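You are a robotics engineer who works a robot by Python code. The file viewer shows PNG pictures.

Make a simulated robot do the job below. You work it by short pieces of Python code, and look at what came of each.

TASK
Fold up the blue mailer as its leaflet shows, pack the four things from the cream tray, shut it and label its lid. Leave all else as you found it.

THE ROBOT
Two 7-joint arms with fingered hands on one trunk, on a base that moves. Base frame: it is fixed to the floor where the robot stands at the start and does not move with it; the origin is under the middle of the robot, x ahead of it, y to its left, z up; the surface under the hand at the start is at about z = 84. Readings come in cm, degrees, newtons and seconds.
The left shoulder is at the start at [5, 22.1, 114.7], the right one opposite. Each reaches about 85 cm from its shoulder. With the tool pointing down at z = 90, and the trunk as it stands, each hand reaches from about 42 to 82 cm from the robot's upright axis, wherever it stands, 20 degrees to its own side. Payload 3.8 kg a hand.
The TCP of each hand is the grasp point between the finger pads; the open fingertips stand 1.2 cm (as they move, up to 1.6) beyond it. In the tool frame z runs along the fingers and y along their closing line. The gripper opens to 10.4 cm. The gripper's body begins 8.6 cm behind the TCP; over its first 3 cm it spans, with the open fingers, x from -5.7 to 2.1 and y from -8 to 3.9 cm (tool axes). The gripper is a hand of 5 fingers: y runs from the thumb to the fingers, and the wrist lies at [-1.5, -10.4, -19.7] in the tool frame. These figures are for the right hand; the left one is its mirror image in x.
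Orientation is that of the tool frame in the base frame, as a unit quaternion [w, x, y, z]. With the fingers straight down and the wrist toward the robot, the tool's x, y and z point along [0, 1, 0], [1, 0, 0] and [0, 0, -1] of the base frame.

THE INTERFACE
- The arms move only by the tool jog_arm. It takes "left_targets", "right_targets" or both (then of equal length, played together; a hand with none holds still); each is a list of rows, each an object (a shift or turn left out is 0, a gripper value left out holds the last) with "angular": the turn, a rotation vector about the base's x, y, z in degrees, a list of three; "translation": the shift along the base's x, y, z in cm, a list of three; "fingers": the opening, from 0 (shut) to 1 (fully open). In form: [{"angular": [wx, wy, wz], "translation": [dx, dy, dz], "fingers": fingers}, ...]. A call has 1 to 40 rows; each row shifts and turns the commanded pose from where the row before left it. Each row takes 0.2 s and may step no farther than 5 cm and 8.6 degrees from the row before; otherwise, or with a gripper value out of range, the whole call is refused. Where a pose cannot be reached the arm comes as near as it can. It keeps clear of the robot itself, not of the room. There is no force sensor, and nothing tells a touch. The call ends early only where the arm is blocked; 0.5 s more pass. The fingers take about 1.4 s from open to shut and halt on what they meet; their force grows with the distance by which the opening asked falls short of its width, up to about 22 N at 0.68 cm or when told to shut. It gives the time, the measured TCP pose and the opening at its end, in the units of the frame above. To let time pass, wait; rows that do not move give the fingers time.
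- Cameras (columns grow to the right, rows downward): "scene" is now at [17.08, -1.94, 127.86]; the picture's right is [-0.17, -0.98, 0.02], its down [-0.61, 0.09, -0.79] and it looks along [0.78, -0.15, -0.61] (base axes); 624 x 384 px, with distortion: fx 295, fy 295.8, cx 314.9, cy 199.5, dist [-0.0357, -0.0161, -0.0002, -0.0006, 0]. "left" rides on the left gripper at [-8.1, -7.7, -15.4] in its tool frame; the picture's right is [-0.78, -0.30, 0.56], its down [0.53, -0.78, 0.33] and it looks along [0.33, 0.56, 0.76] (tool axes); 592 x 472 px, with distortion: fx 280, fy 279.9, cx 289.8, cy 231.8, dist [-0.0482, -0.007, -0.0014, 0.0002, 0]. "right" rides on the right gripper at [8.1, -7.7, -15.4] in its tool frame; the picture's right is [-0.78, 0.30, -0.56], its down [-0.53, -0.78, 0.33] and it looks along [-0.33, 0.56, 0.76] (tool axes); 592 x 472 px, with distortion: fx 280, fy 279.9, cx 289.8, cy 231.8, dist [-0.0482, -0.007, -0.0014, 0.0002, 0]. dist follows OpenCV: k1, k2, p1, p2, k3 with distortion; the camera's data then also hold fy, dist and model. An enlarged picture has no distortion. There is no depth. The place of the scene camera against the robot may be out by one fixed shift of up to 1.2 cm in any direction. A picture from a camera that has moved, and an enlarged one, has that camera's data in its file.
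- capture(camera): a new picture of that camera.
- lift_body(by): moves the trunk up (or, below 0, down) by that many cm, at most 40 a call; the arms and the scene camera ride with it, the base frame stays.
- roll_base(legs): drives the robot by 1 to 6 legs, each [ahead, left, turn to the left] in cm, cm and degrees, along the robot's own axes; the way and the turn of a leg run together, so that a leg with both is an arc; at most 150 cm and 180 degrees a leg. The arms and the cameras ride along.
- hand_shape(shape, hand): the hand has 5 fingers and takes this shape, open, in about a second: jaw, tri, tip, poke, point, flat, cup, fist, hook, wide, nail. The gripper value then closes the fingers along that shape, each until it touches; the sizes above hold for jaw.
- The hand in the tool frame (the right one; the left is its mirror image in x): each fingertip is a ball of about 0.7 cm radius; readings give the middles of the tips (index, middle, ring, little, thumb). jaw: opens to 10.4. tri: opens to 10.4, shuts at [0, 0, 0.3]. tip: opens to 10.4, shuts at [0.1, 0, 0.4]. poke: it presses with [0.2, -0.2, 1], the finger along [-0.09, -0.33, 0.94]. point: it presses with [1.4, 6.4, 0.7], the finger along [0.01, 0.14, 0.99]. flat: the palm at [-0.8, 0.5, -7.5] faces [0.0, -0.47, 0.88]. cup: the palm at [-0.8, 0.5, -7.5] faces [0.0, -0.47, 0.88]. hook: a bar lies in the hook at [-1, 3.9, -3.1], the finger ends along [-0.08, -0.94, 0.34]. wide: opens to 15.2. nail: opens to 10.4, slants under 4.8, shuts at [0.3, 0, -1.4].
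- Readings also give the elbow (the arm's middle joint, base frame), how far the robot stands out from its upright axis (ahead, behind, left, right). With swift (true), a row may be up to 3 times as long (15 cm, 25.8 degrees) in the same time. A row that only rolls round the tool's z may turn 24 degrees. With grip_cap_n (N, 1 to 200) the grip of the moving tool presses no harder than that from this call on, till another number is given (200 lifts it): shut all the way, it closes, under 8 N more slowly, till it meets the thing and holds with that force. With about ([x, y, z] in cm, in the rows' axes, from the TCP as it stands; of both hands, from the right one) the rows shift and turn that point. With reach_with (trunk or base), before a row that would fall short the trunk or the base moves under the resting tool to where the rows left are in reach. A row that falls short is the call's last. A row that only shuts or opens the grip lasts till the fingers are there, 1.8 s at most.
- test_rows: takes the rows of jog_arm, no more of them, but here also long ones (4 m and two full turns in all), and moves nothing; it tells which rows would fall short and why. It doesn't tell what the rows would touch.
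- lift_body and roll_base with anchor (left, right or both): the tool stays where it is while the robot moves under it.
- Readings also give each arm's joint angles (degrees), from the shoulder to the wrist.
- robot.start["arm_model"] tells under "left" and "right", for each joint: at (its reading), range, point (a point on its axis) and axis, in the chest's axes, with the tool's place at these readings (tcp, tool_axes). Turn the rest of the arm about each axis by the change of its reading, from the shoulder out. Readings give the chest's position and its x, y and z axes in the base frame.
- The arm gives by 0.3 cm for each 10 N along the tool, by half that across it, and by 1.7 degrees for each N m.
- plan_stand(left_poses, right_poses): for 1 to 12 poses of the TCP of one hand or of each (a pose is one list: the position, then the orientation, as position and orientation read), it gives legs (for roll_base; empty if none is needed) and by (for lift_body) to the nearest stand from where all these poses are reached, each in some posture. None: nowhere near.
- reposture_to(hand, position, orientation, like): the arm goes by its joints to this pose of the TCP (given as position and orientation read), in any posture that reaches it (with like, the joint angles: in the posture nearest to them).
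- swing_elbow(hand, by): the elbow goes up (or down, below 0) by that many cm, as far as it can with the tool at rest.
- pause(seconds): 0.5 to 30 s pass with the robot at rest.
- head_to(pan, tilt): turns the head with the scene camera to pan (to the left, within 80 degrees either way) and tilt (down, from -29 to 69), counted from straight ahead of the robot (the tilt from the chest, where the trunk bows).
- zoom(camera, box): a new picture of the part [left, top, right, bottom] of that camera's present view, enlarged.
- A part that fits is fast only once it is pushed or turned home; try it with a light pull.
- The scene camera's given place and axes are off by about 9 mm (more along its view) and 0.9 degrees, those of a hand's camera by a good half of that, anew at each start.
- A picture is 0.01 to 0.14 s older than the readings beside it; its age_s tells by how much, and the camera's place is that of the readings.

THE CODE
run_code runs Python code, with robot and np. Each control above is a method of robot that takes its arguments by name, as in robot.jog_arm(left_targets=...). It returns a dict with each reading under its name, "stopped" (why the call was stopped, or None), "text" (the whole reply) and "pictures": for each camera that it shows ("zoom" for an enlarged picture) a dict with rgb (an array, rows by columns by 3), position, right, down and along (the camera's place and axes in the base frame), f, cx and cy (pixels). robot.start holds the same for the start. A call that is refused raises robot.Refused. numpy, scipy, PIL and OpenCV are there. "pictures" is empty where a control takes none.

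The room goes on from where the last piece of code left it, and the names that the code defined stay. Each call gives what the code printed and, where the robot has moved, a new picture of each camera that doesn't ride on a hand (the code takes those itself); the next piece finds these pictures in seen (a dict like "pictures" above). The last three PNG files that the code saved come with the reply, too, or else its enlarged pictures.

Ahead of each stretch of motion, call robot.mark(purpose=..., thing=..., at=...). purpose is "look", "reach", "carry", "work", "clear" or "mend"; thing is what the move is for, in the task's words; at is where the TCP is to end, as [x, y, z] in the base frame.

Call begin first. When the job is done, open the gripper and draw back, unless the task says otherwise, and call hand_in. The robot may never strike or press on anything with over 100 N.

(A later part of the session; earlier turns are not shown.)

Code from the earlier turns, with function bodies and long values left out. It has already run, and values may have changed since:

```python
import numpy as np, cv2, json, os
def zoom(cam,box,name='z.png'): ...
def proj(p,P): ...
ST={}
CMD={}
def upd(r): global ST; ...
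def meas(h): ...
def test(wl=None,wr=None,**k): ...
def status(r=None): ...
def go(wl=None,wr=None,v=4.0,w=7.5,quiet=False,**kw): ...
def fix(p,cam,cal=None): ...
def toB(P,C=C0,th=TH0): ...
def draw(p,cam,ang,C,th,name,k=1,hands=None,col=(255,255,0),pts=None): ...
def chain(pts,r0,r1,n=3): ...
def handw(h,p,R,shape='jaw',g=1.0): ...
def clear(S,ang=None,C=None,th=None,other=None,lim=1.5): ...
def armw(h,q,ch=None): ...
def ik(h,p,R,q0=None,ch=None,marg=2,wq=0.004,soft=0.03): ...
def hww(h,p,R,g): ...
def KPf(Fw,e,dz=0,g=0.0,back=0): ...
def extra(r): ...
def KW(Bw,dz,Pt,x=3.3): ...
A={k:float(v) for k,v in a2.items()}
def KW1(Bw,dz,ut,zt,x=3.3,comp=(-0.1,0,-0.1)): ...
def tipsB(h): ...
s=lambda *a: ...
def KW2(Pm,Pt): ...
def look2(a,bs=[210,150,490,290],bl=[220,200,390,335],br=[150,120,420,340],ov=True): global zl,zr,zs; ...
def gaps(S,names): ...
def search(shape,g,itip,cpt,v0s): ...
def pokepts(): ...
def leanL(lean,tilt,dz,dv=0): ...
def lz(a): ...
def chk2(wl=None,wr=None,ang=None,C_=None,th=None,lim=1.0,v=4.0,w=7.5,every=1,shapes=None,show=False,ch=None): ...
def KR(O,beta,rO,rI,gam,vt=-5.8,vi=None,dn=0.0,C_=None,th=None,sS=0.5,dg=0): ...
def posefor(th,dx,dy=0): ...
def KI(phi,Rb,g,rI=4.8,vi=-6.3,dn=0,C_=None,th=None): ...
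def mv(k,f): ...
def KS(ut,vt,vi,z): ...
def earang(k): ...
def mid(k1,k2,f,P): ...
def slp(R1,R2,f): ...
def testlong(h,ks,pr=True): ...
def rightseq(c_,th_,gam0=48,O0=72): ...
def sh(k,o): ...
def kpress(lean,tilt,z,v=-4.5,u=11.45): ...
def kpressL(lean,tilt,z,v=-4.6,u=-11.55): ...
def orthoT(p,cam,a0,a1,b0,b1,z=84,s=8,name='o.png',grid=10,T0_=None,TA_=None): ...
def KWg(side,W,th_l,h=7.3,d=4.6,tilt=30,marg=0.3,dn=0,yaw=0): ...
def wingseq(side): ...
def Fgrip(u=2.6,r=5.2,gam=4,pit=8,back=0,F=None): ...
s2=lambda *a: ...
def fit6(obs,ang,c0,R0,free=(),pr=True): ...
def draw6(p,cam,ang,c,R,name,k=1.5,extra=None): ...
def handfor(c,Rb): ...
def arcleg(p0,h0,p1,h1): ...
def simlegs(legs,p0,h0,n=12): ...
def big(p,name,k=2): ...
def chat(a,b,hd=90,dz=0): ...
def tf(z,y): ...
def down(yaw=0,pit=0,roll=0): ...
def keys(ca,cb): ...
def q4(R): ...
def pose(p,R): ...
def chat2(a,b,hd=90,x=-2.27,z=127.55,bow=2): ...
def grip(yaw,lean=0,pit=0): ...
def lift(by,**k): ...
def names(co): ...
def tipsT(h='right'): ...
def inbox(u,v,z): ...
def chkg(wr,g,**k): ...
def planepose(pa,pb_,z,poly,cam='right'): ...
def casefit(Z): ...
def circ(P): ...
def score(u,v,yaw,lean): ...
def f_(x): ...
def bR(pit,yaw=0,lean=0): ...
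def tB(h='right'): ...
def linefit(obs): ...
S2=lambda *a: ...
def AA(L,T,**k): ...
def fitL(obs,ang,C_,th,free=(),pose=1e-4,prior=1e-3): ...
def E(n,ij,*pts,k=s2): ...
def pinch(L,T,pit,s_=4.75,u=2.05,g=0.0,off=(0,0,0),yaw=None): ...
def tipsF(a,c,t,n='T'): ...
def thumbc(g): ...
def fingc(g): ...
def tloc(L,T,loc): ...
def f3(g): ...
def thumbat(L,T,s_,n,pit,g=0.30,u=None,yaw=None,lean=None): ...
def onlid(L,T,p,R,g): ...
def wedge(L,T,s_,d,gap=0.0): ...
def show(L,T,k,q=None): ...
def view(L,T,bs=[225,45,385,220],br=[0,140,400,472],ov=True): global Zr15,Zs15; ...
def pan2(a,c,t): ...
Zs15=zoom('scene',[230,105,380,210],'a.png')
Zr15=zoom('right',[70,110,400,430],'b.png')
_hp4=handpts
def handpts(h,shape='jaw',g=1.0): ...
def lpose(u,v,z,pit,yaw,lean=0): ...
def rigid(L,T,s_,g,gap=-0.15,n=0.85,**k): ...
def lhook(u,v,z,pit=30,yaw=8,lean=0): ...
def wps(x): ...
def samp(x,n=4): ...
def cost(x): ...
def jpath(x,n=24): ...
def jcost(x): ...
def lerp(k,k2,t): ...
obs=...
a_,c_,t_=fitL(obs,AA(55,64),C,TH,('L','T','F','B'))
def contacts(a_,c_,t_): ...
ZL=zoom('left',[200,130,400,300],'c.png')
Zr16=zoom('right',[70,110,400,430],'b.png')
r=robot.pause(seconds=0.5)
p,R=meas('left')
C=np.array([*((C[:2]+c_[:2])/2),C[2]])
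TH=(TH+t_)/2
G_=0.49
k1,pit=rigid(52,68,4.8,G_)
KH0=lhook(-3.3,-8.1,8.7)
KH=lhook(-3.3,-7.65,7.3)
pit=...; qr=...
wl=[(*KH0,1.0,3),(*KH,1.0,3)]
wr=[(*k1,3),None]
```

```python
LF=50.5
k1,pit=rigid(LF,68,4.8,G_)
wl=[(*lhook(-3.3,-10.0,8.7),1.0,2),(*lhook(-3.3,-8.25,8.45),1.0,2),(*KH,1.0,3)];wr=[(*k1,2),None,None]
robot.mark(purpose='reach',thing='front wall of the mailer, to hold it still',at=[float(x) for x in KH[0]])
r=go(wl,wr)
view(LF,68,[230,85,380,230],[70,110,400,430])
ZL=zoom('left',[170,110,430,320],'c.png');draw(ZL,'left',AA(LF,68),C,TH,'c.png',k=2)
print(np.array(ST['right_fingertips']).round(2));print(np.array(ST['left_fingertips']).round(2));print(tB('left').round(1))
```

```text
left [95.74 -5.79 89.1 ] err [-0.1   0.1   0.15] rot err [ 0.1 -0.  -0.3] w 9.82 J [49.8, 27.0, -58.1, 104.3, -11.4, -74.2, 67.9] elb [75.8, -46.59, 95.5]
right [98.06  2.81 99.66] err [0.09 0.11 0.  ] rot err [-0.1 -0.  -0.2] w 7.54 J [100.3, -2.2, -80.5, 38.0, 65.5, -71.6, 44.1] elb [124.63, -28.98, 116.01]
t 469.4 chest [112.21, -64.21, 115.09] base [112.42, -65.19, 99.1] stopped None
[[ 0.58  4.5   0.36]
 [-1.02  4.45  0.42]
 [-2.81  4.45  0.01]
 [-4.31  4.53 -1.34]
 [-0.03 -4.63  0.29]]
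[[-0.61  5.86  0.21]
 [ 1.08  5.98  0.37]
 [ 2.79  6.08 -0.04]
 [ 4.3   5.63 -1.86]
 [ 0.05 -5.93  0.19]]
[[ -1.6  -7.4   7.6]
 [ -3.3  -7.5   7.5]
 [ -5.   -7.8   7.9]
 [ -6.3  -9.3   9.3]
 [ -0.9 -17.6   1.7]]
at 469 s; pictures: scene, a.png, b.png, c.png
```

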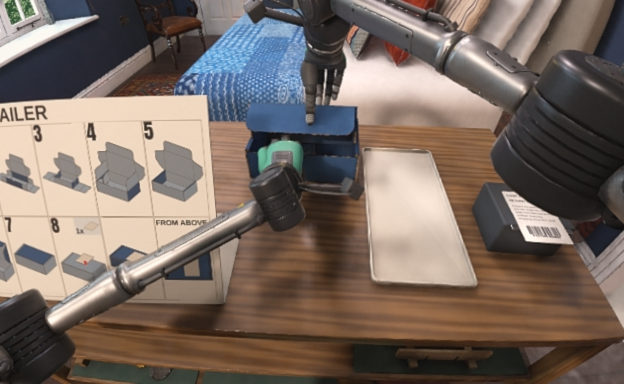

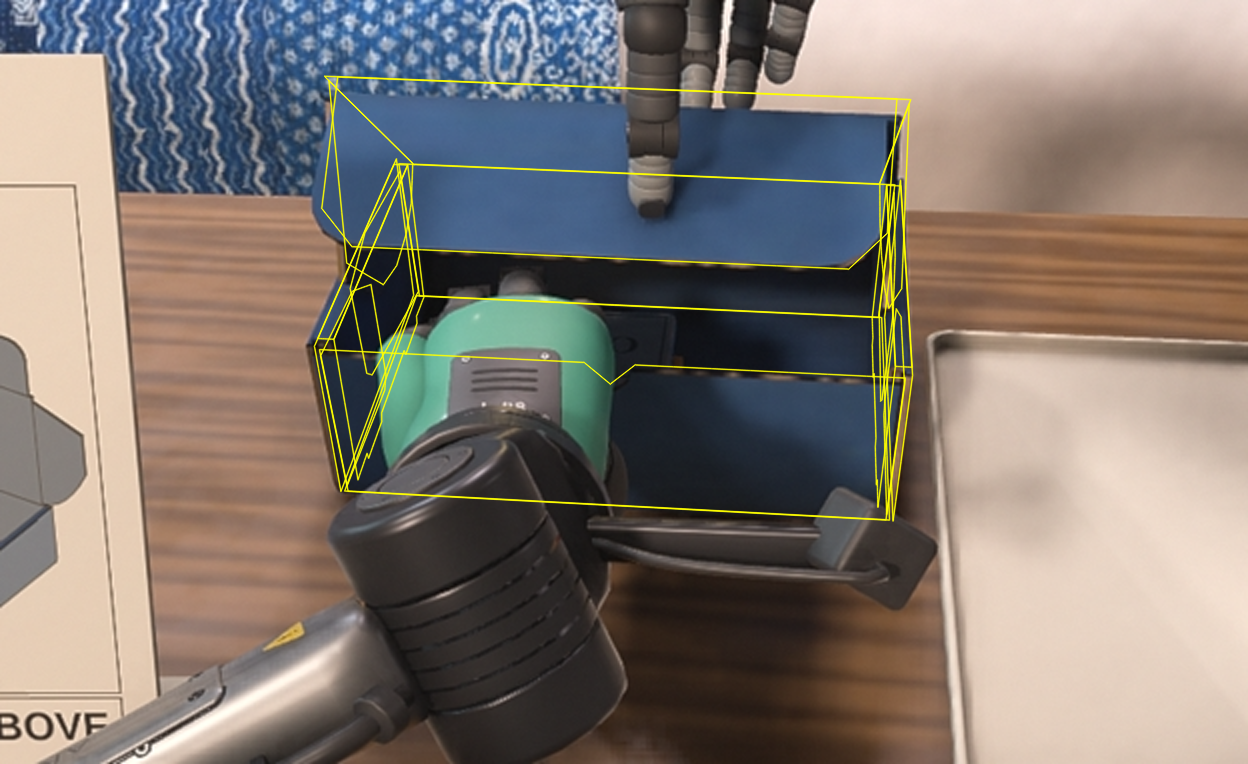

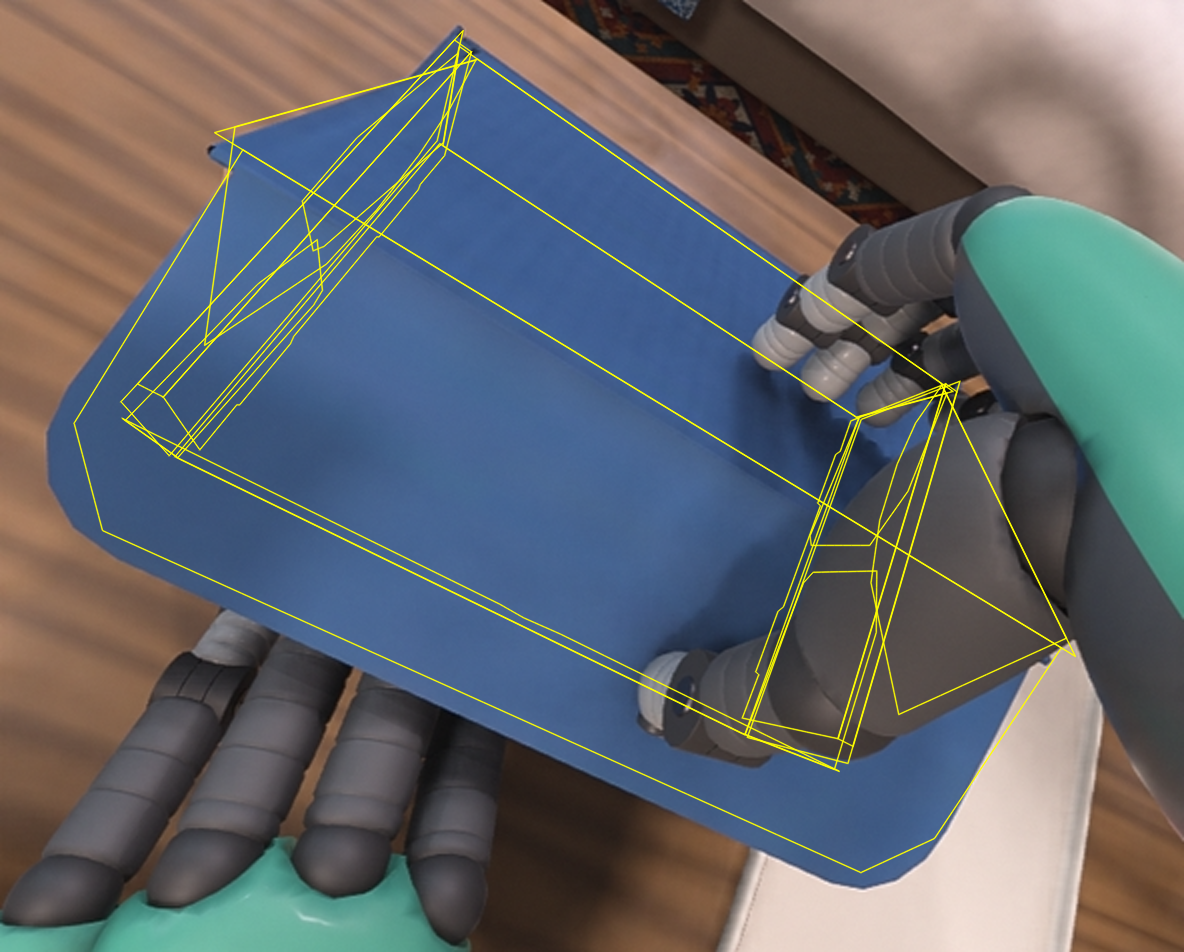

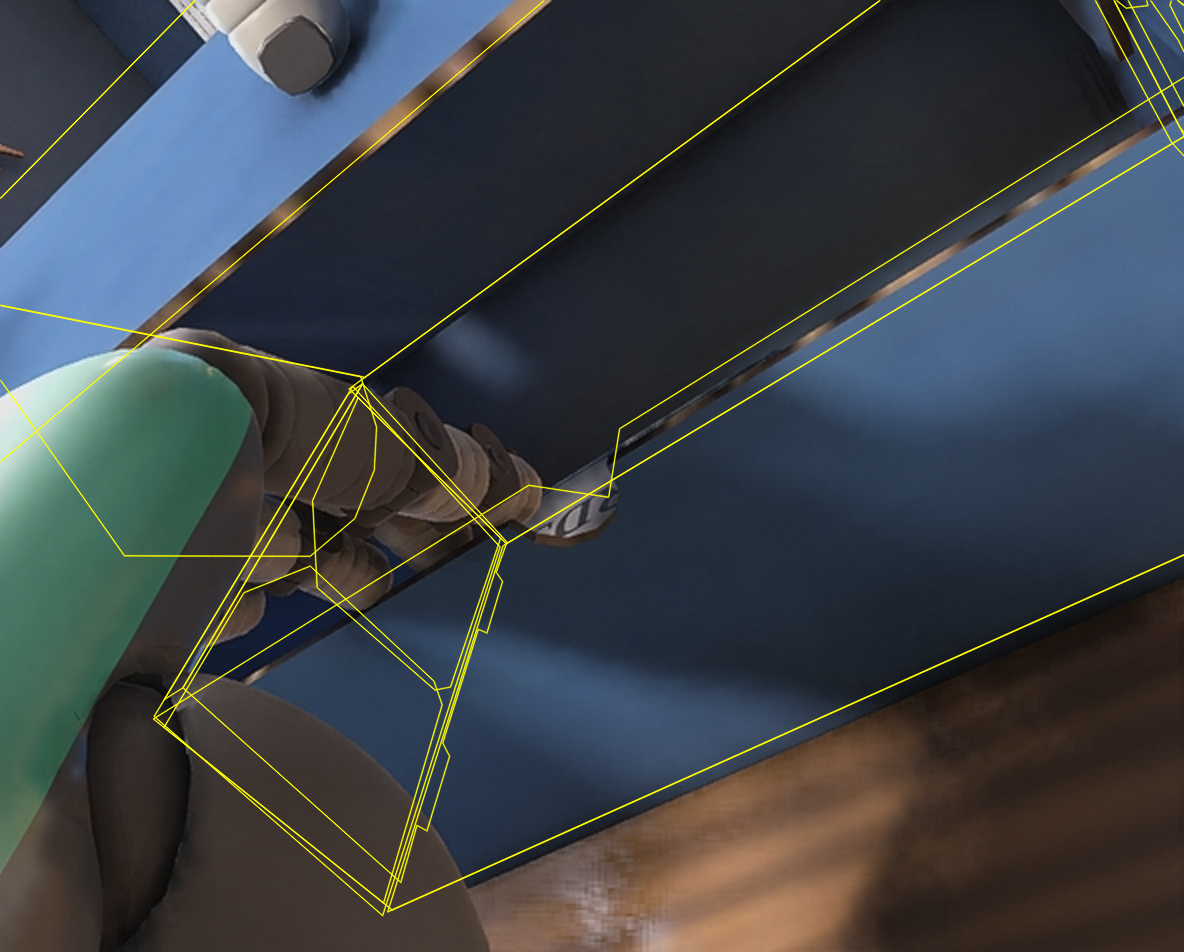

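```python
obs=[('scene',Zs15,E('Fo',0,(892,522))+E('Fo',2,(307,347))+E('Fo',6,(910,378))+E('To',(3,4),(420,249),(800,267))+E('L',3,(327,91))+E('L',2,(902,116))),
('right',Zr15,E('To',(3,4),(160,581),(400,690),(800,870))+E('L',3,(209,151))+E('Ko',(0,1),(500,322),(750,470))+E('Lo',(0,1),(600,133),(750,240))+E('Lo',(0,3),(300,113),(380,84)))]
a_,c_,t_=fitL(obs,AA(54,58),C,TH,('L','T','F','B'));contacts(a_,c_,t_)
KH2=lhook(-3.3,-7.75,7.0)
ka,_=rigid(51.5,80,4.8,G_);kb,_=rigid(52,92,4.7,G_)
robot.mark(purpose='work',thing='tuck flap of the mailer lid',at=[float(x) for x in kb[0]])
r=go([(*KH2,1.0,2),None],[(*ka,4),(*kb,3)])
view(52,92,[230,85,380,230],[70,110,400,430])
ZL=zoom('left',[170,110,430,320],'c.png');draw(ZL,'left',AA(52,92),C,TH,'c.png',k=2)
print(np.array(ST['right_fingertips']).round(2));print(np.array(ST['left_fingertips']).round(2));print(tB('left').round(1))
```

```text
C [[ 67.41 -19.24   0.25]] th 7.4 {'L': 47.4, 'T': 61.1, 'F': 88.2, 'B': 95.4} Labs 52.8 res [-0.3  0.   0.5  0.1 -0.2  0.  -0.  -0.  -0.1  0.   0.2 -0.  -0.  -0.   0.   0.   0.  -0.1  0.   0.  -0.   0.  -0. ]
fingers d,gap [[4.66, 0.38], [4.73, 0.22], [4.6, 0.48]]
thumb s,n 4.52 0.8
tuck tip [[ -0.  -11.1  13.8]] F top [[-11.5  -8.    7.5]]
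left [95.84 -5.87 88.72] err [-0.01  0.12  0.07] rot err [ 0.1  0.1 -0.3] w 9.61 J [49.7, 27.2, -58.1, 104.0, -11.5, -73.6, 68.0] elb [75.82, -46.9, 95.07]
right [97.93  3.3  98.89] err [ 0.06 -0.23  0.81] rot err [-0.9  0.2  0.1] w 7.59 J [99.9, 3.2, -85.2, 48.8, 62.1, -66.5, 52.1] elb [127.15, -28.04, 115.66]
t 471.3 chest [112.15, -64.17, 115.03] base [112.43, -65.19, 99.1] stopped None
[[ 0.58  4.5   0.36]
 [-1.02  4.45  0.42]
 [-2.81  4.45  0.01]
 [-4.31  4.53 -1.34]
 [-0.03 -4.95  0.23]]
[[-0.65  6.05  0.15]
 [ 1.1   5.71  0.38]
 [ 2.65  6.22  0.04]
 [ 4.3   5.63 -1.86]
 [ 0.01 -5.93  0.09]]
[[ -1.5  -7.4   7.4]
 [ -3.2  -7.8   7. ]
 [ -4.8  -7.7   7.6]
 [ -6.3  -9.4   8.9]
 [ -0.8 -17.8   1.4]]
at 473 s; pictures: scene, a.png, b.png, c.png
```

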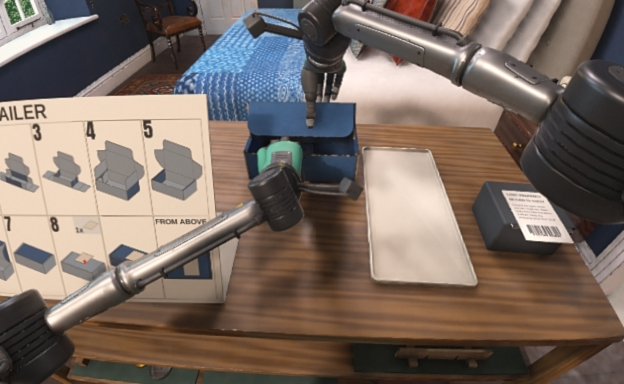

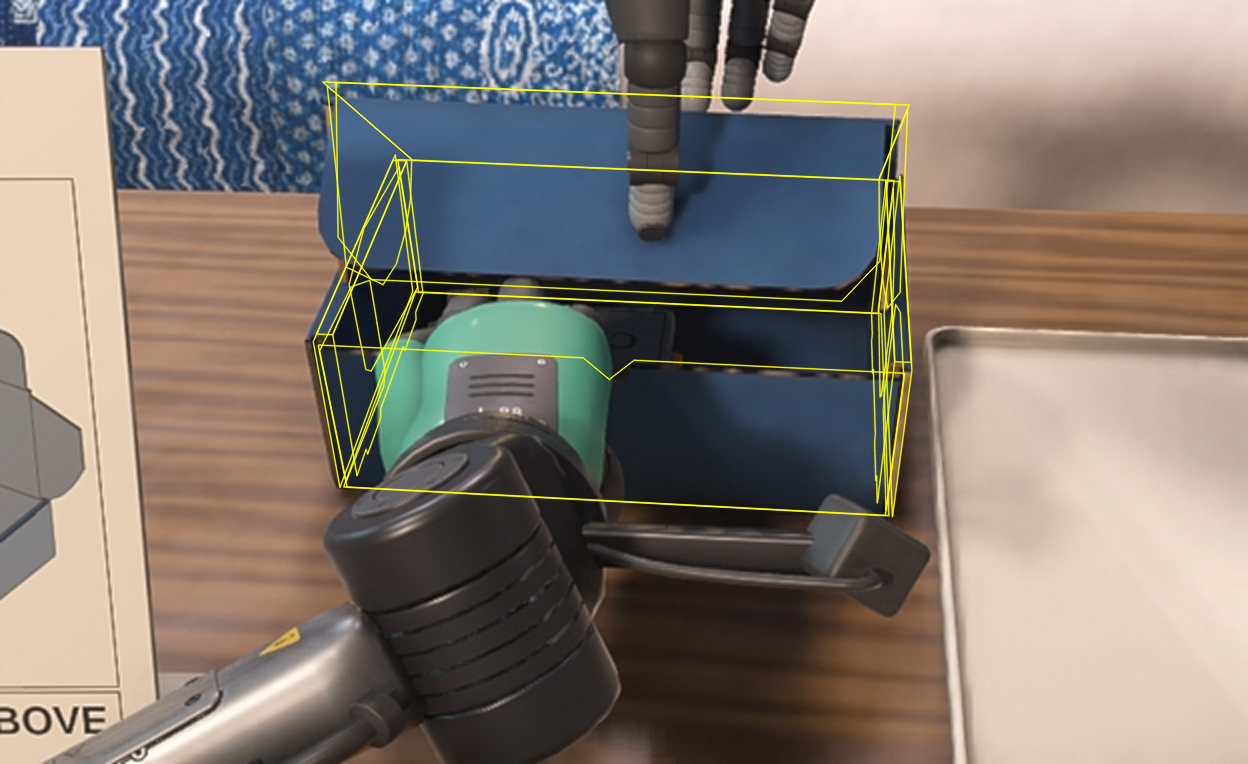

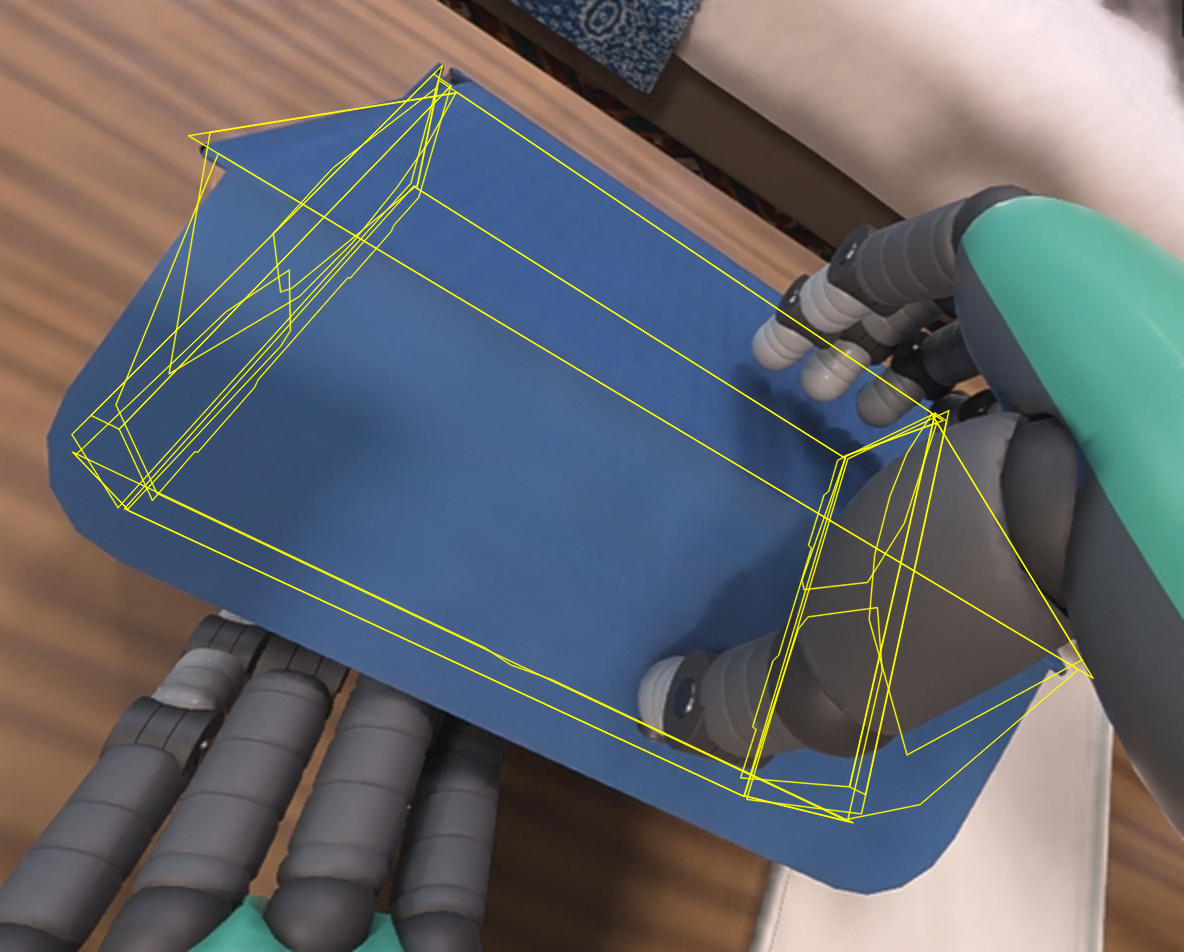

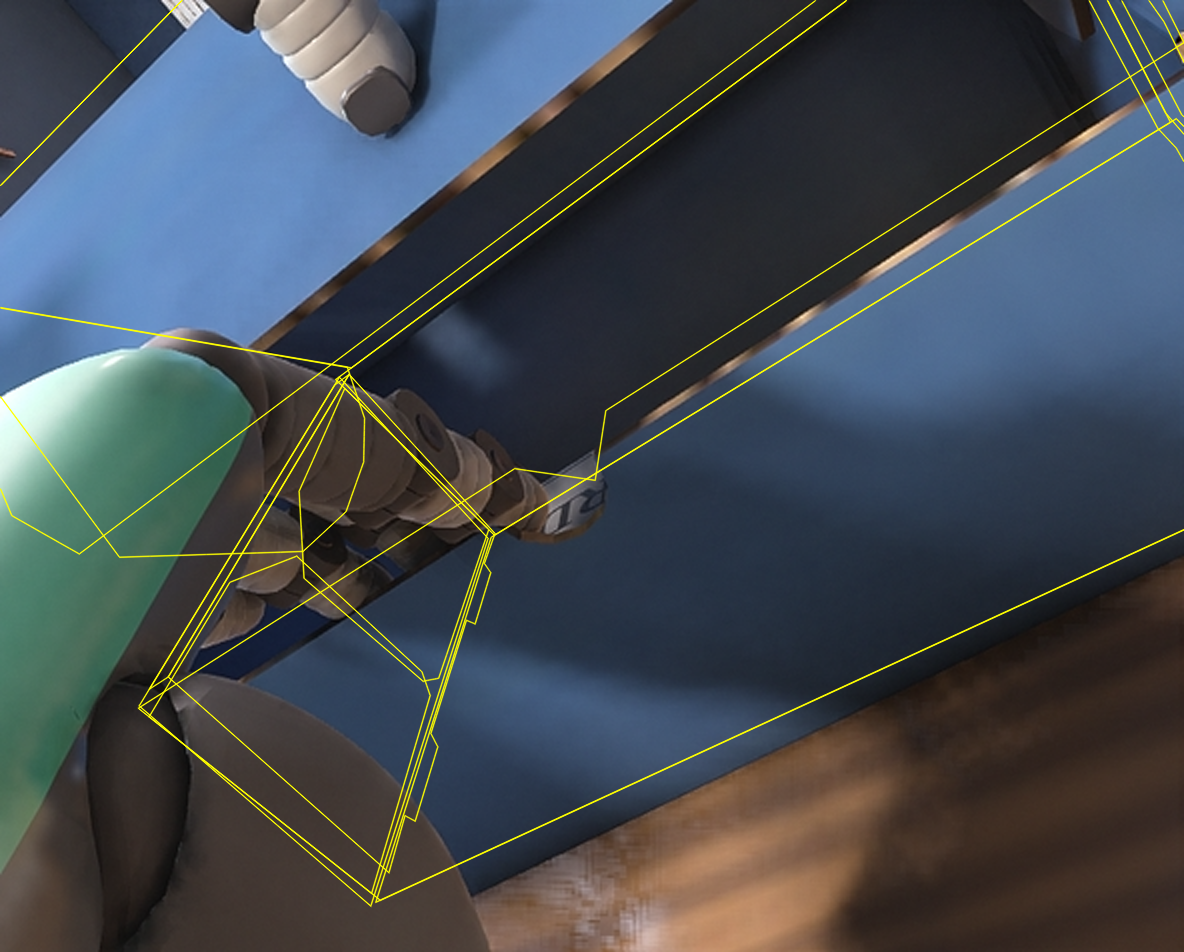

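```python
obs=[('scene',Zs15,E('Fo',0,(890,518))+E('Fo',2,(305,342))+E('Fo',6,(908,376))+E('To',(3,4),(420,270),(800,288))+E('L',3,(325,95))+E('L',2,(900,121))),
('right',Zr15,E('To',(3,4),(160,582),(400,692),(800,872))+E('L',3,(200,150))+E('Ko',(0,1),(500,322),(750,472))+E('Lo',(0,1),(600,170),(750,276))+E('Lo',(0,3),(300,122),(380,103)))]
a_,c_,t_=fitL(obs,AA(56,66),C,TH,('L','T','F','B'));contacts(a_,c_,t_)
MCP=np.array([1.1,2.5,-8.3])
def lmcp(u,v,z,pit,yaw=8): R=bR(pit,yaw,0);return inbox(u,v,z+0.25)-R.apply(MCP),R
pl,Rl=meas('left');print('mcp now',toB(pl+Rl.apply(MCP),C,TH).round(1))
kq,_=rigid(51,66,5.0,G_)
kup=lhook(-3.3,-8.3,8.5);kbk=lmcp(-1.6,-22.3,12.6,20)
wl=[(*kup,1.0,2),(*kbk,1.0,3)]
chk2(wl,None,AA(53,61),lim=2.0)
print('flat there:',clear(handw('left',*kbk,'flat'),AA(53,61),C,TH,None,4))
```

```text
C [[ 67.48 -19.2    0.25]] th 7.2 {'L': 50.8, 'T': 70.3, 'F': 87.3, 'B': 93.6} Labs 54.4 res [-0.2  0.   0.5  0.1 -0.2 -0.  -0.1 -0.1  0.1 -0.   0.3 -0.1 -0.  -0.  -0.  -0.  -0.   0.   0.  -0.  -0.1  0.1  0.1]
fingers d,gap [[5.1, 0.59], [5.2, 0.43], [5.07, 0.68]]
thumb s,n 4.61 0.8
tuck tip [[  0.  -10.5  12.3]] F top [[-11.5  -8.2   7.5]]
mcp now [[ -2.3 -14.9  12.9]]
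0 left [95.9 -6.3 89.4]  table:1.5(thumb9) F:-0.4(mid9) T:1.0(lit3)
1 left [95.9 -6.5 90.1]  F:0.2(mid9) T:0.5(idx2)
2 left [96.6 -9.2 89.5]  table:1.9(thumb9) F:1.5(idx9)
3 left [ 97.2 -11.9  88.8]  table:1.6(thumb9)
4 left [ 97.9 -14.6  88.2] [ 45.  30. -57. 119.  -5. -89.  66.] table:1.2(thumb9)
flat there: T:2.3(idx9)
at 473 s; pictures: none, as the robot has not moved
```

```python
C=np.array([*((C[:2]+c_[:2])/2),C[2]]);TH=(TH+t_)/2
kbk=lmcp(-1.4,-22.3,12.9,19)
kup=lhook(-3.3,-8.5,8.45)
robot.mark(purpose='mend',thing='front wall of the mailer, to hold it still with a flat hand',at=[float(x) for x in kbk[0]])
r=go([(*lhook(-3.3,-7.8,7.5),1.0,2),(*kup,1.0,2),(*kbk,1.0,3)],[(*kq,2),None,None])
r=robot.hand_shape(shape='flat',hand='left');upd(r);status()
print(np.array(ST['left_fingertips']).round(2));print(tB('left').round(1));print(np.array(ST['right_fingertips']).round(2))
view(53,62,[230,85,380,230],[70,110,400,430])
ZL=zoom('left',[100,90,430,360],'c.png');draw(ZL,'left',AA(53,62),C,TH,'c.png',k=2)
```

```text
left [ 98.19 -14.61  88.52] err [0.11 0.05 0.03] rot err [ 0.1  0.  -0.2] w 9.57 J [46.1, 29.6, -57.7, 119.2, -3.0, -89.4, 65.7] elb [74.77, -48.48, 94.65]
right [97.92  2.58 99.61] err [-0.09  0.17 -0.07] rot err [ 0.1 -0.3  0. ] w 7.09 J [100.8, 0.5, -83.1, 43.3, 66.0, -70.8, 47.2] elb [125.98, -28.4, 116.3]
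t 475.0 chest [112.15, -64.2, 115.2] base [112.43, -65.19, 99.1] stopped None
left [ 98.2  -14.61  88.51] err [0.12 0.05 0.02] rot err [ 0.   0.  -0.2] w 0.01 J [46.1, 29.5, -57.6, 119.1, -2.9, -89.4, 65.7] elb [74.88, -48.43, 94.82]
right [97.92  2.58 99.61] err [-0.09  0.17 -0.07] rot err [ 0.1 -0.3  0. ] w 7.14 J [100.8, 0.5, -83.1, 43.3, 66.0, -70.8, 47.2] elb [125.98, -28.4, 116.3]
t 476.0 chest [112.15, -64.2, 115.2] base [112.43, -65.19, 99.1] stopped None
[[-1.02  9.16 -1.88]
 [ 1.1  10.13 -1.35]
 [ 3.15  9.62 -2.12]
 [ 5.42  7.18 -3.23]
 [-4.67  5.29 -4.48]]
[[ -0.3 -13.7   9. ]
 [ -2.6 -12.9   8.8]
 [ -4.5 -13.9   9.4]
 [ -6.4 -16.8   9.7]
 [  3.9 -17.6  10.2]]
[[ 0.56  4.32  0.39]
 [-1.08  4.27  0.4 ]
 [-2.78  3.77  0.01]
 [-4.23  4.04 -1.23]
 [ 0.   -4.13  0.33]]
at 476 s; pictures: scene, a.png, b.png, c.png
```

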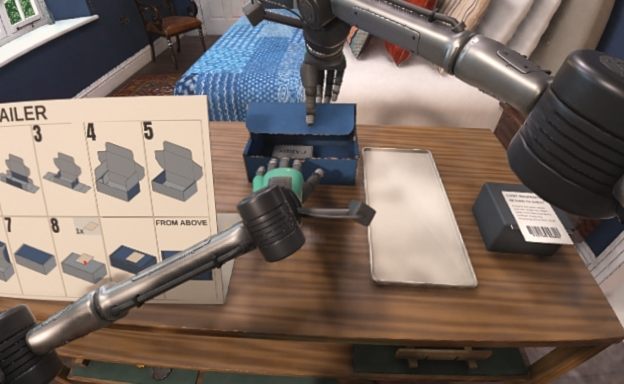

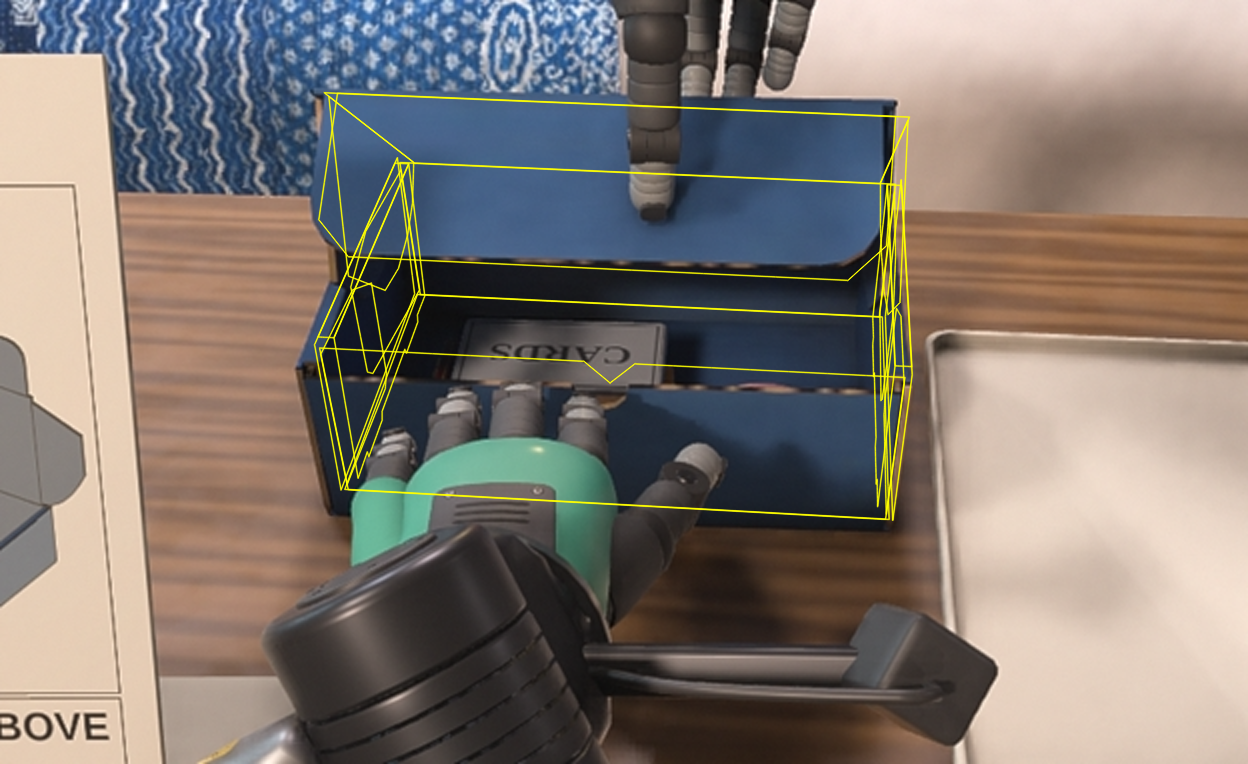

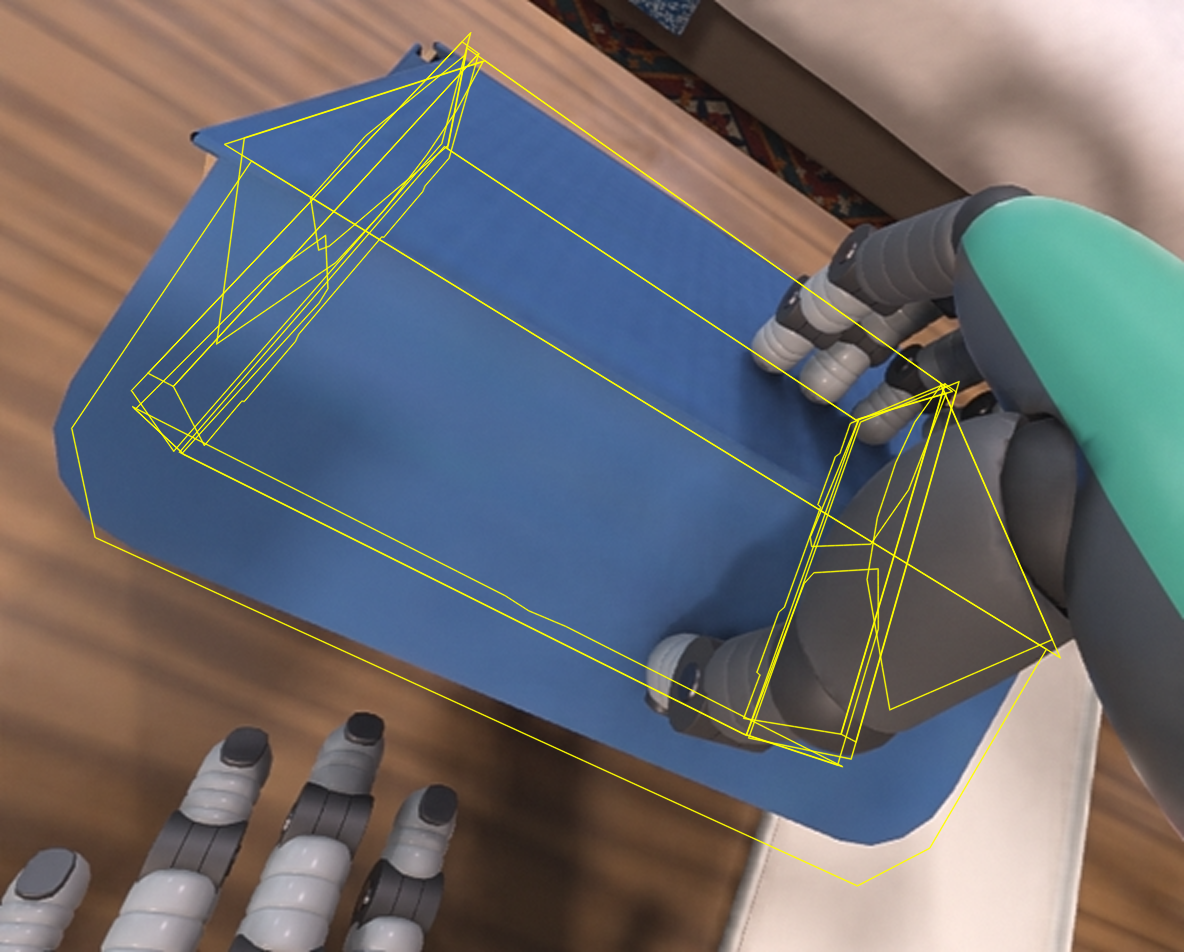

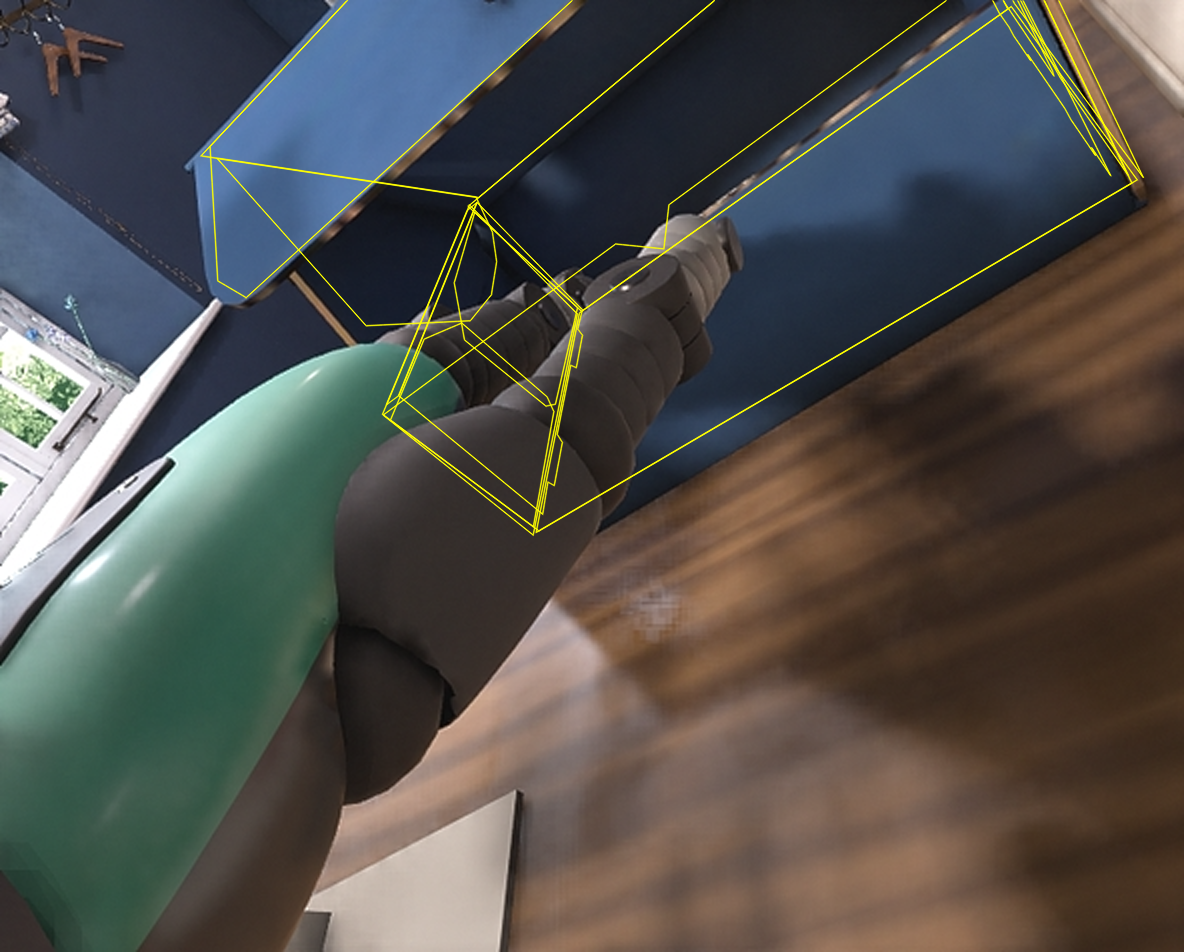

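```python
obs=[('scene',Zs15,E('Fo',1,(330,515))+E('Fo',0,(893,529))+E('Fo',2,(297,370))+E('Fo',6,(908,393))+E('To',(3,4),(420,255),(800,263))+E('L',3,(316,94))+E('L',2,(895,102))),
('right',Zr15,E('To',(3,4),(160,564),(400,663),(800,827))+E('L',3,(191,136))+E('Ko',(0,1),(500,305),(750,447))+E('Lo',(0,1),(600,152),(750,255))+E('Lo',(0,3),(280,109),(380,81)))]
a_,c_,t_=fitL(obs,AA(53,62),C,TH,('L','T','F','B'));contacts(a_,c_,t_)
C=c_.copy();TH=t_;A.update(B=a_['B'],F=86.5)
FLT=np.array(ST['left_fingertips'])*[-1,1,1]
def handpts(h,shape='jaw',g=1.0):
    if shape!='flat': return _hp4(h,shape,g)
    S=_hp4('right','jaw',1.0).copy()
    for i in range(4):
        t=FLT[i];m=t-np.array([0,.88,.47])*[8.9,10,9.4,7.2][i];m[0]=[0.9,-1.1,-2.9,-4.6][i];S[10*i:10*i+10]=chain([m,m+(t-m)*.5,m+(t-m)*.77,t],1.15,0.72)
    m=np.array([0.4,-2.6,-9.0]);t=FLT[4];S[40:50]=chain([m,m+(t-m)*.5+[0.8,-0.5,0],m+(t-m)*.8+[0.4,-0.2,0],t],1.7,0.7)
    if h=='left': S[:,0]*=-1
    return S
def lflat(u,v,z,pit=24,yaw=7): R=bR(pit,yaw,0);return inbox(u,v,z+0.25)-R.apply(FLT[1]*[-1,1,1]),R
print(tB('left').round(1))
KF0=lflat(-3.9,-7.5,8.7);KF1=lflat(-3.9,-7.45,7.6)
print(toB(KF1[0]+KF1[1].apply(ST['left_fingertips']),C,TH).round(1))
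qr=None
for L_,T_,s_ in [(53,62,4.8),(55,80,4.8),(53,90,4.7),(52,100,4.65),(52,110,4.6)]:
    k,pit=rigid(L_,T_,s_,G_);qr=show(L_,T_,k,qr);SR=np.vstack([hww('right',*k),armw('right',qr)])
    kk=lflat(-3.9,-7.45,8.2);q,_,_=ik('left',*kk);print('   left:',q.round(0),clear(np.vstack([handw('left',*kk,'flat'),armw('left',q)]),AA(L_,T_),C,TH,SR,3))
```

```text
C [[ 67.02 -20.26   0.25]] th 9.6 {'L': 49.7, 'T': 69.1, 'F': 86.2, 'B': 91.1} Labs 50.8 res [ 0.3 -0.  -0.4  0.1  0.4  0.2 -0.2 -0.1 -0.  -0.1 -0.1 -0.3  0.3 -0.1 -0.1 -0.1 -0.1  0.   0.1  0.   0.  -0.  -0.2  0.1  0.1]
fingers d,gap [[4.65, 0.05], [4.65, -0.09], [4.06, -0.17]]
thumb s,n 4.4 0.52
tuck tip [[ 0.  -9.9 13.6]] F top [[-11.5  -8.3   7.5]]
[[ -0.4 -12.6   9. ]
 [ -2.6 -11.8   8.8]
 [ -4.6 -12.7   9.4]
 [ -6.6 -15.6   9.7]
 [  3.7 -16.8  10.2]]
[[ -1.7  -8.3   7.7]
 [ -3.9  -7.5   7.6]
 [ -5.8  -8.5   8.1]
 [ -7.8 -11.4   8.1]
 [  2.5 -12.4   8.5]]
53 62 g 0.49 [[ 1.8 -4.4 15.2]] [100.   1. -82.  44.  67. -71.  45.] 0.0 fing [[1.0, 4.3, -0.1], [2.8, 4.4, -0.2]] L:-0.2(mid9) T:0.0(thumb9)
   left: [ 47.  29. -59. 110.  -8. -81.  68.] F:-0.1(mid8)
55 80 g 0.49 [[ 1.8 -4.1 13.9]] [ 98.   7. -86.  58.  58. -66.  56.] 0.0 fing [[1.0, 5.1, -0.1], [2.8, 5.2, -0.1]] L:-0.2(mid9) T:0.0(thumb9)
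   left: [ 47.  29. -59. 110.  -8. -81.  68.] F:-0.1(mid8) T:1.4(ring7)
53 90 g 0.49 [[ 1.8 -3.3 13.8]] [ 98.   5. -85.  53.  59. -65.  53.] 0.0 fing [[1.0, 5.8, -0.1], [2.8, 5.9, -0.2]] L:-0.2(mid9) T:0.0(thumb9)
   left: [ 47.  29. -59. 110.  -8. -81.  68.] F:-0.1(mid8) T:1.4(ring8)
52 100 g 0.49 [[ 1.8 -2.6 13.4]] [ 98.   3. -85.  49.  60. -64.  51.] 0.0 fing [[1.0, 6.6, -0.1], [2.8, 6.6, -0.2]] L:-0.2(mid9) T:0.0(thumb9)
   left: [ 47.  29. -59. 110.  -8. -81.  68.] F:-0.1(mid8) T:1.2(ring9)
52 110 g 0.49 [[ 1.8 -1.9 13. ]] [ 98.   1. -84.  44.  61. -63.  48.] 0.0 fing [[1.0, 7.4, -0.1], [2.8, 7.5, -0.2]] L:-0.2(mid9) T:0.0(thumb9)
   left: [ 47.  29. -59. 110.  -8. -81.  68.] F:-0.1(mid8) T:1.3(mid9)
at 476 s; pictures: none, as the robot has not moved
```

```python
view(50.8,69,[230,85,380,230],[70,110,400,430]);ZL=zoom('left',[100,60,460,360],'c.png');draw(ZL,'left',AA(50.8,69),C,TH,'c.png',k=2)
```

```text
at 476 s; pictures: a.png, b.png, c.png
```

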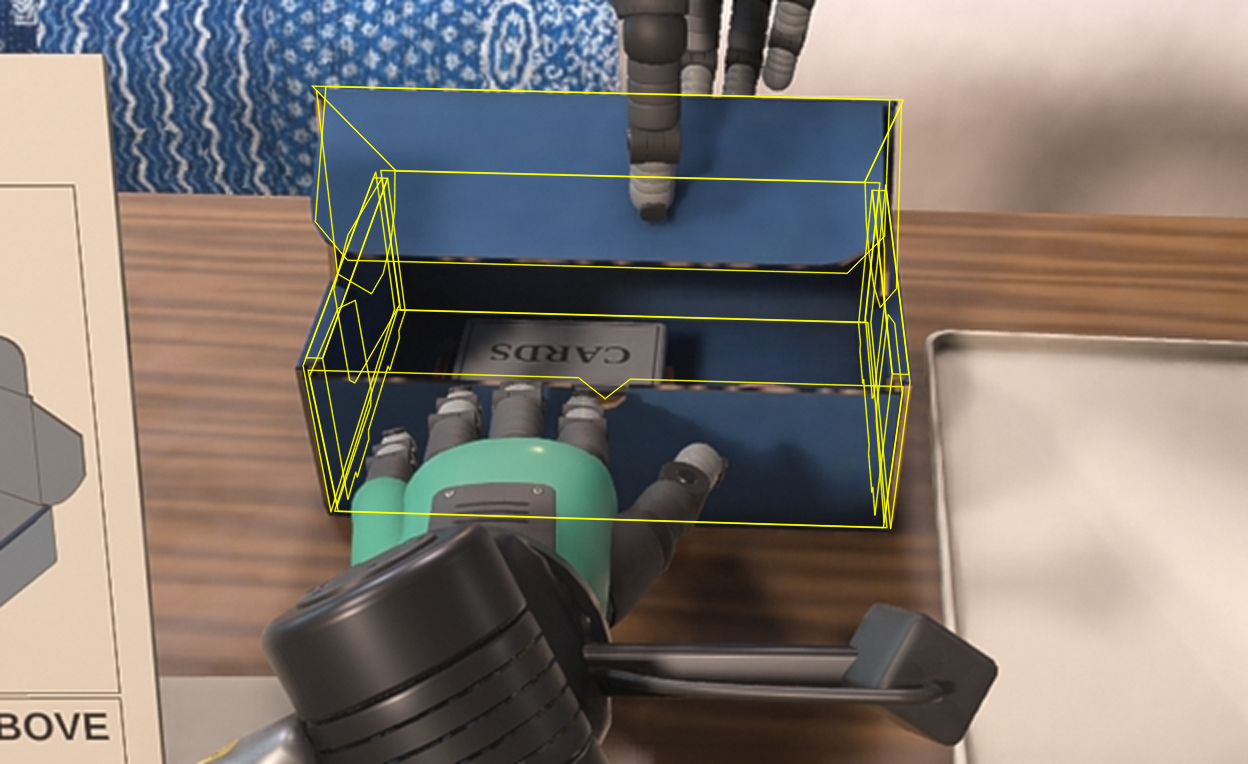

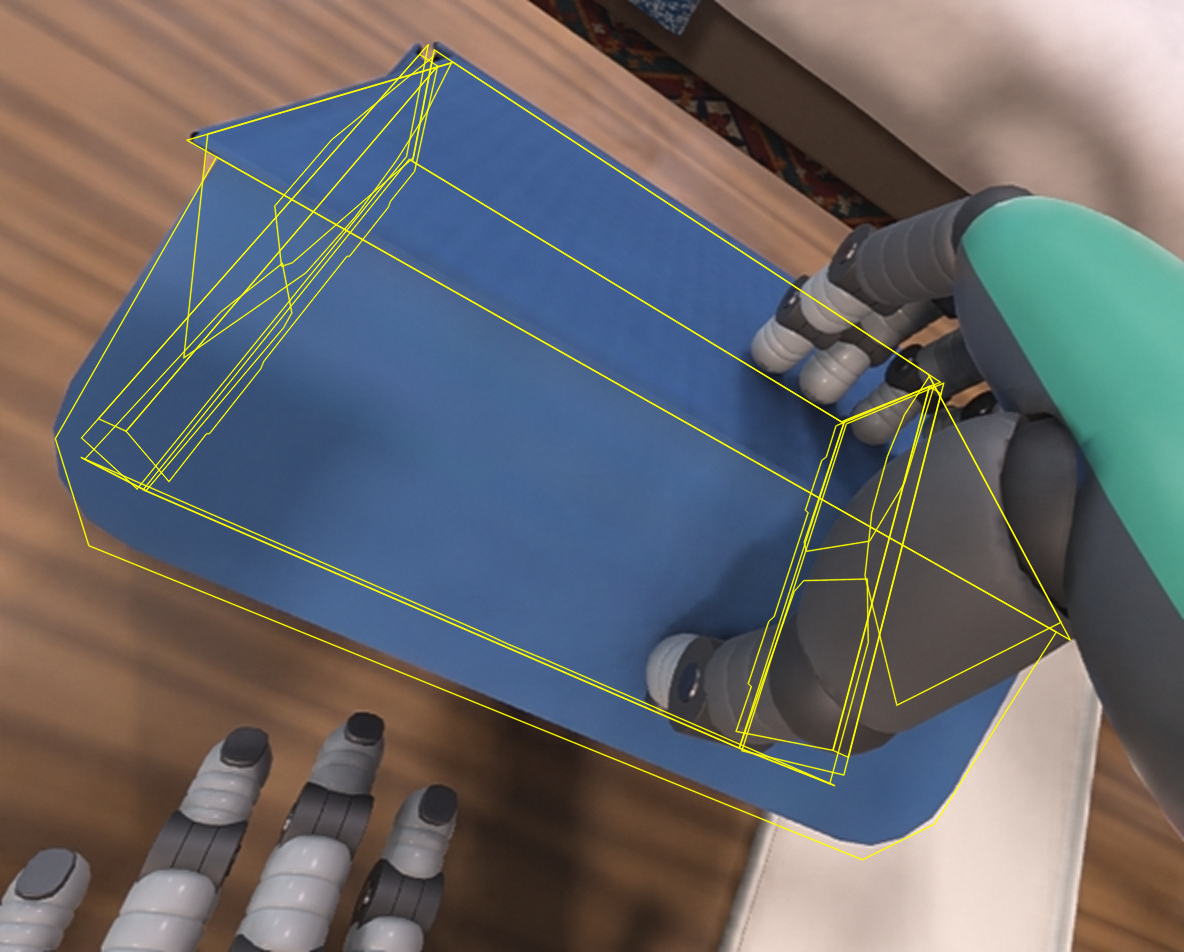

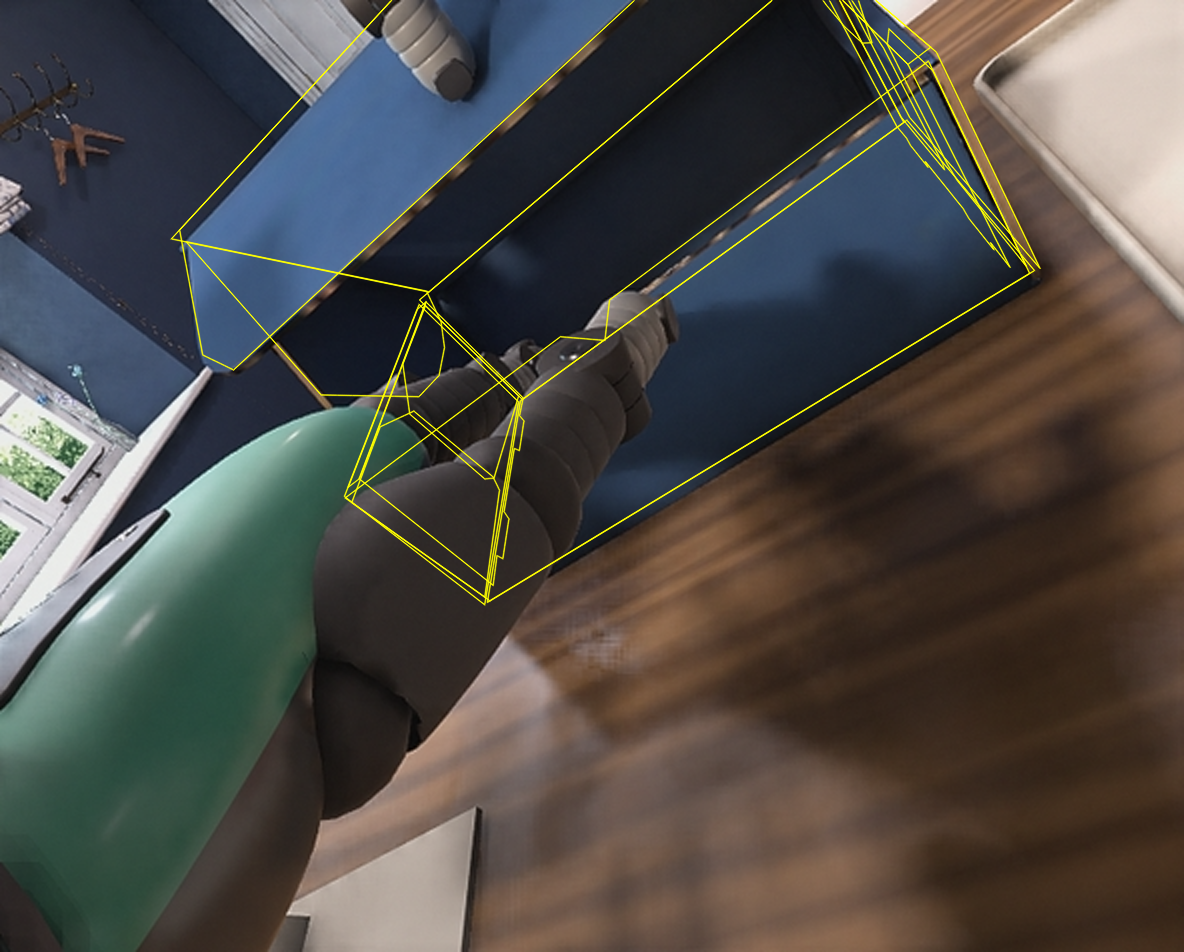

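```python
KF0=lflat(-3.9,-7.7,8.75);KF1=lflat(-3.9,-7.55,7.55)
robot.mark(purpose='reach',thing='front wall of the mailer, to hold it still',at=[float(x) for x in KF1[0]])
r=go([(*KF0,1.0,3),(*KF1,1.0,3)],None)
print(np.array(ST['left_fingertips']).round(2));print(tB('left').round(1));print(np.array(ST['right_fingertips']).round(2))
ZL=zoom('left',[100,60,460,360],'c.png');draw(ZL,'left',AA(50.8,69),C,TH,'c.png',k=2)
Zs15=zoom('scene',[230,85,380,230],'a.png');draw(Zs15,'scene',AA(50.8,69),C,TH,'a.png',k=2)
```

```text
left [ 96.37 -10.15  86.54] err [0.04 0.01 0.09] rot err [ 0.1  0.1 -0. ] w 0.01 J [45.9, 28.8, -58.1, 110.1, -8.8, -79.9, 68.0] elb [75.11, -48.42, 94.48]
right [97.92  2.58 99.6 ] err [-0.09  0.17 -0.08] rot err [ 0.1 -0.3  0. ] w 7.14 J [100.8, 0.5, -83.1, 43.3, 66.0, -70.8, 47.2] elb [125.98, -28.4, 116.3]
t 477.6 chest [112.15, -64.2, 115.2] base [112.43, -65.19, 99.1] stopped None
[[-1.24  9.25 -2.14]
 [ 1.06 10.58 -2.05]
 [ 3.27  9.43 -2.02]
 [ 5.54  7.22 -3.28]
 [-3.94  5.72 -4.68]]
[[ -1.4  -8.4   8. ]
 [ -3.8  -7.4   8.5]
 [ -5.9  -8.7   8. ]
 [ -7.8 -11.5   8.2]
 [  1.8 -12.3   8.9]]
[[ 0.56  4.32  0.39]
 [-1.08  4.27  0.4 ]
 [-2.78  3.77  0.01]
 [-4.23  4.04 -1.23]
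 [ 0.   -4.13  0.33]]
at 478 s; pictures: scene, c.png, a.png
```

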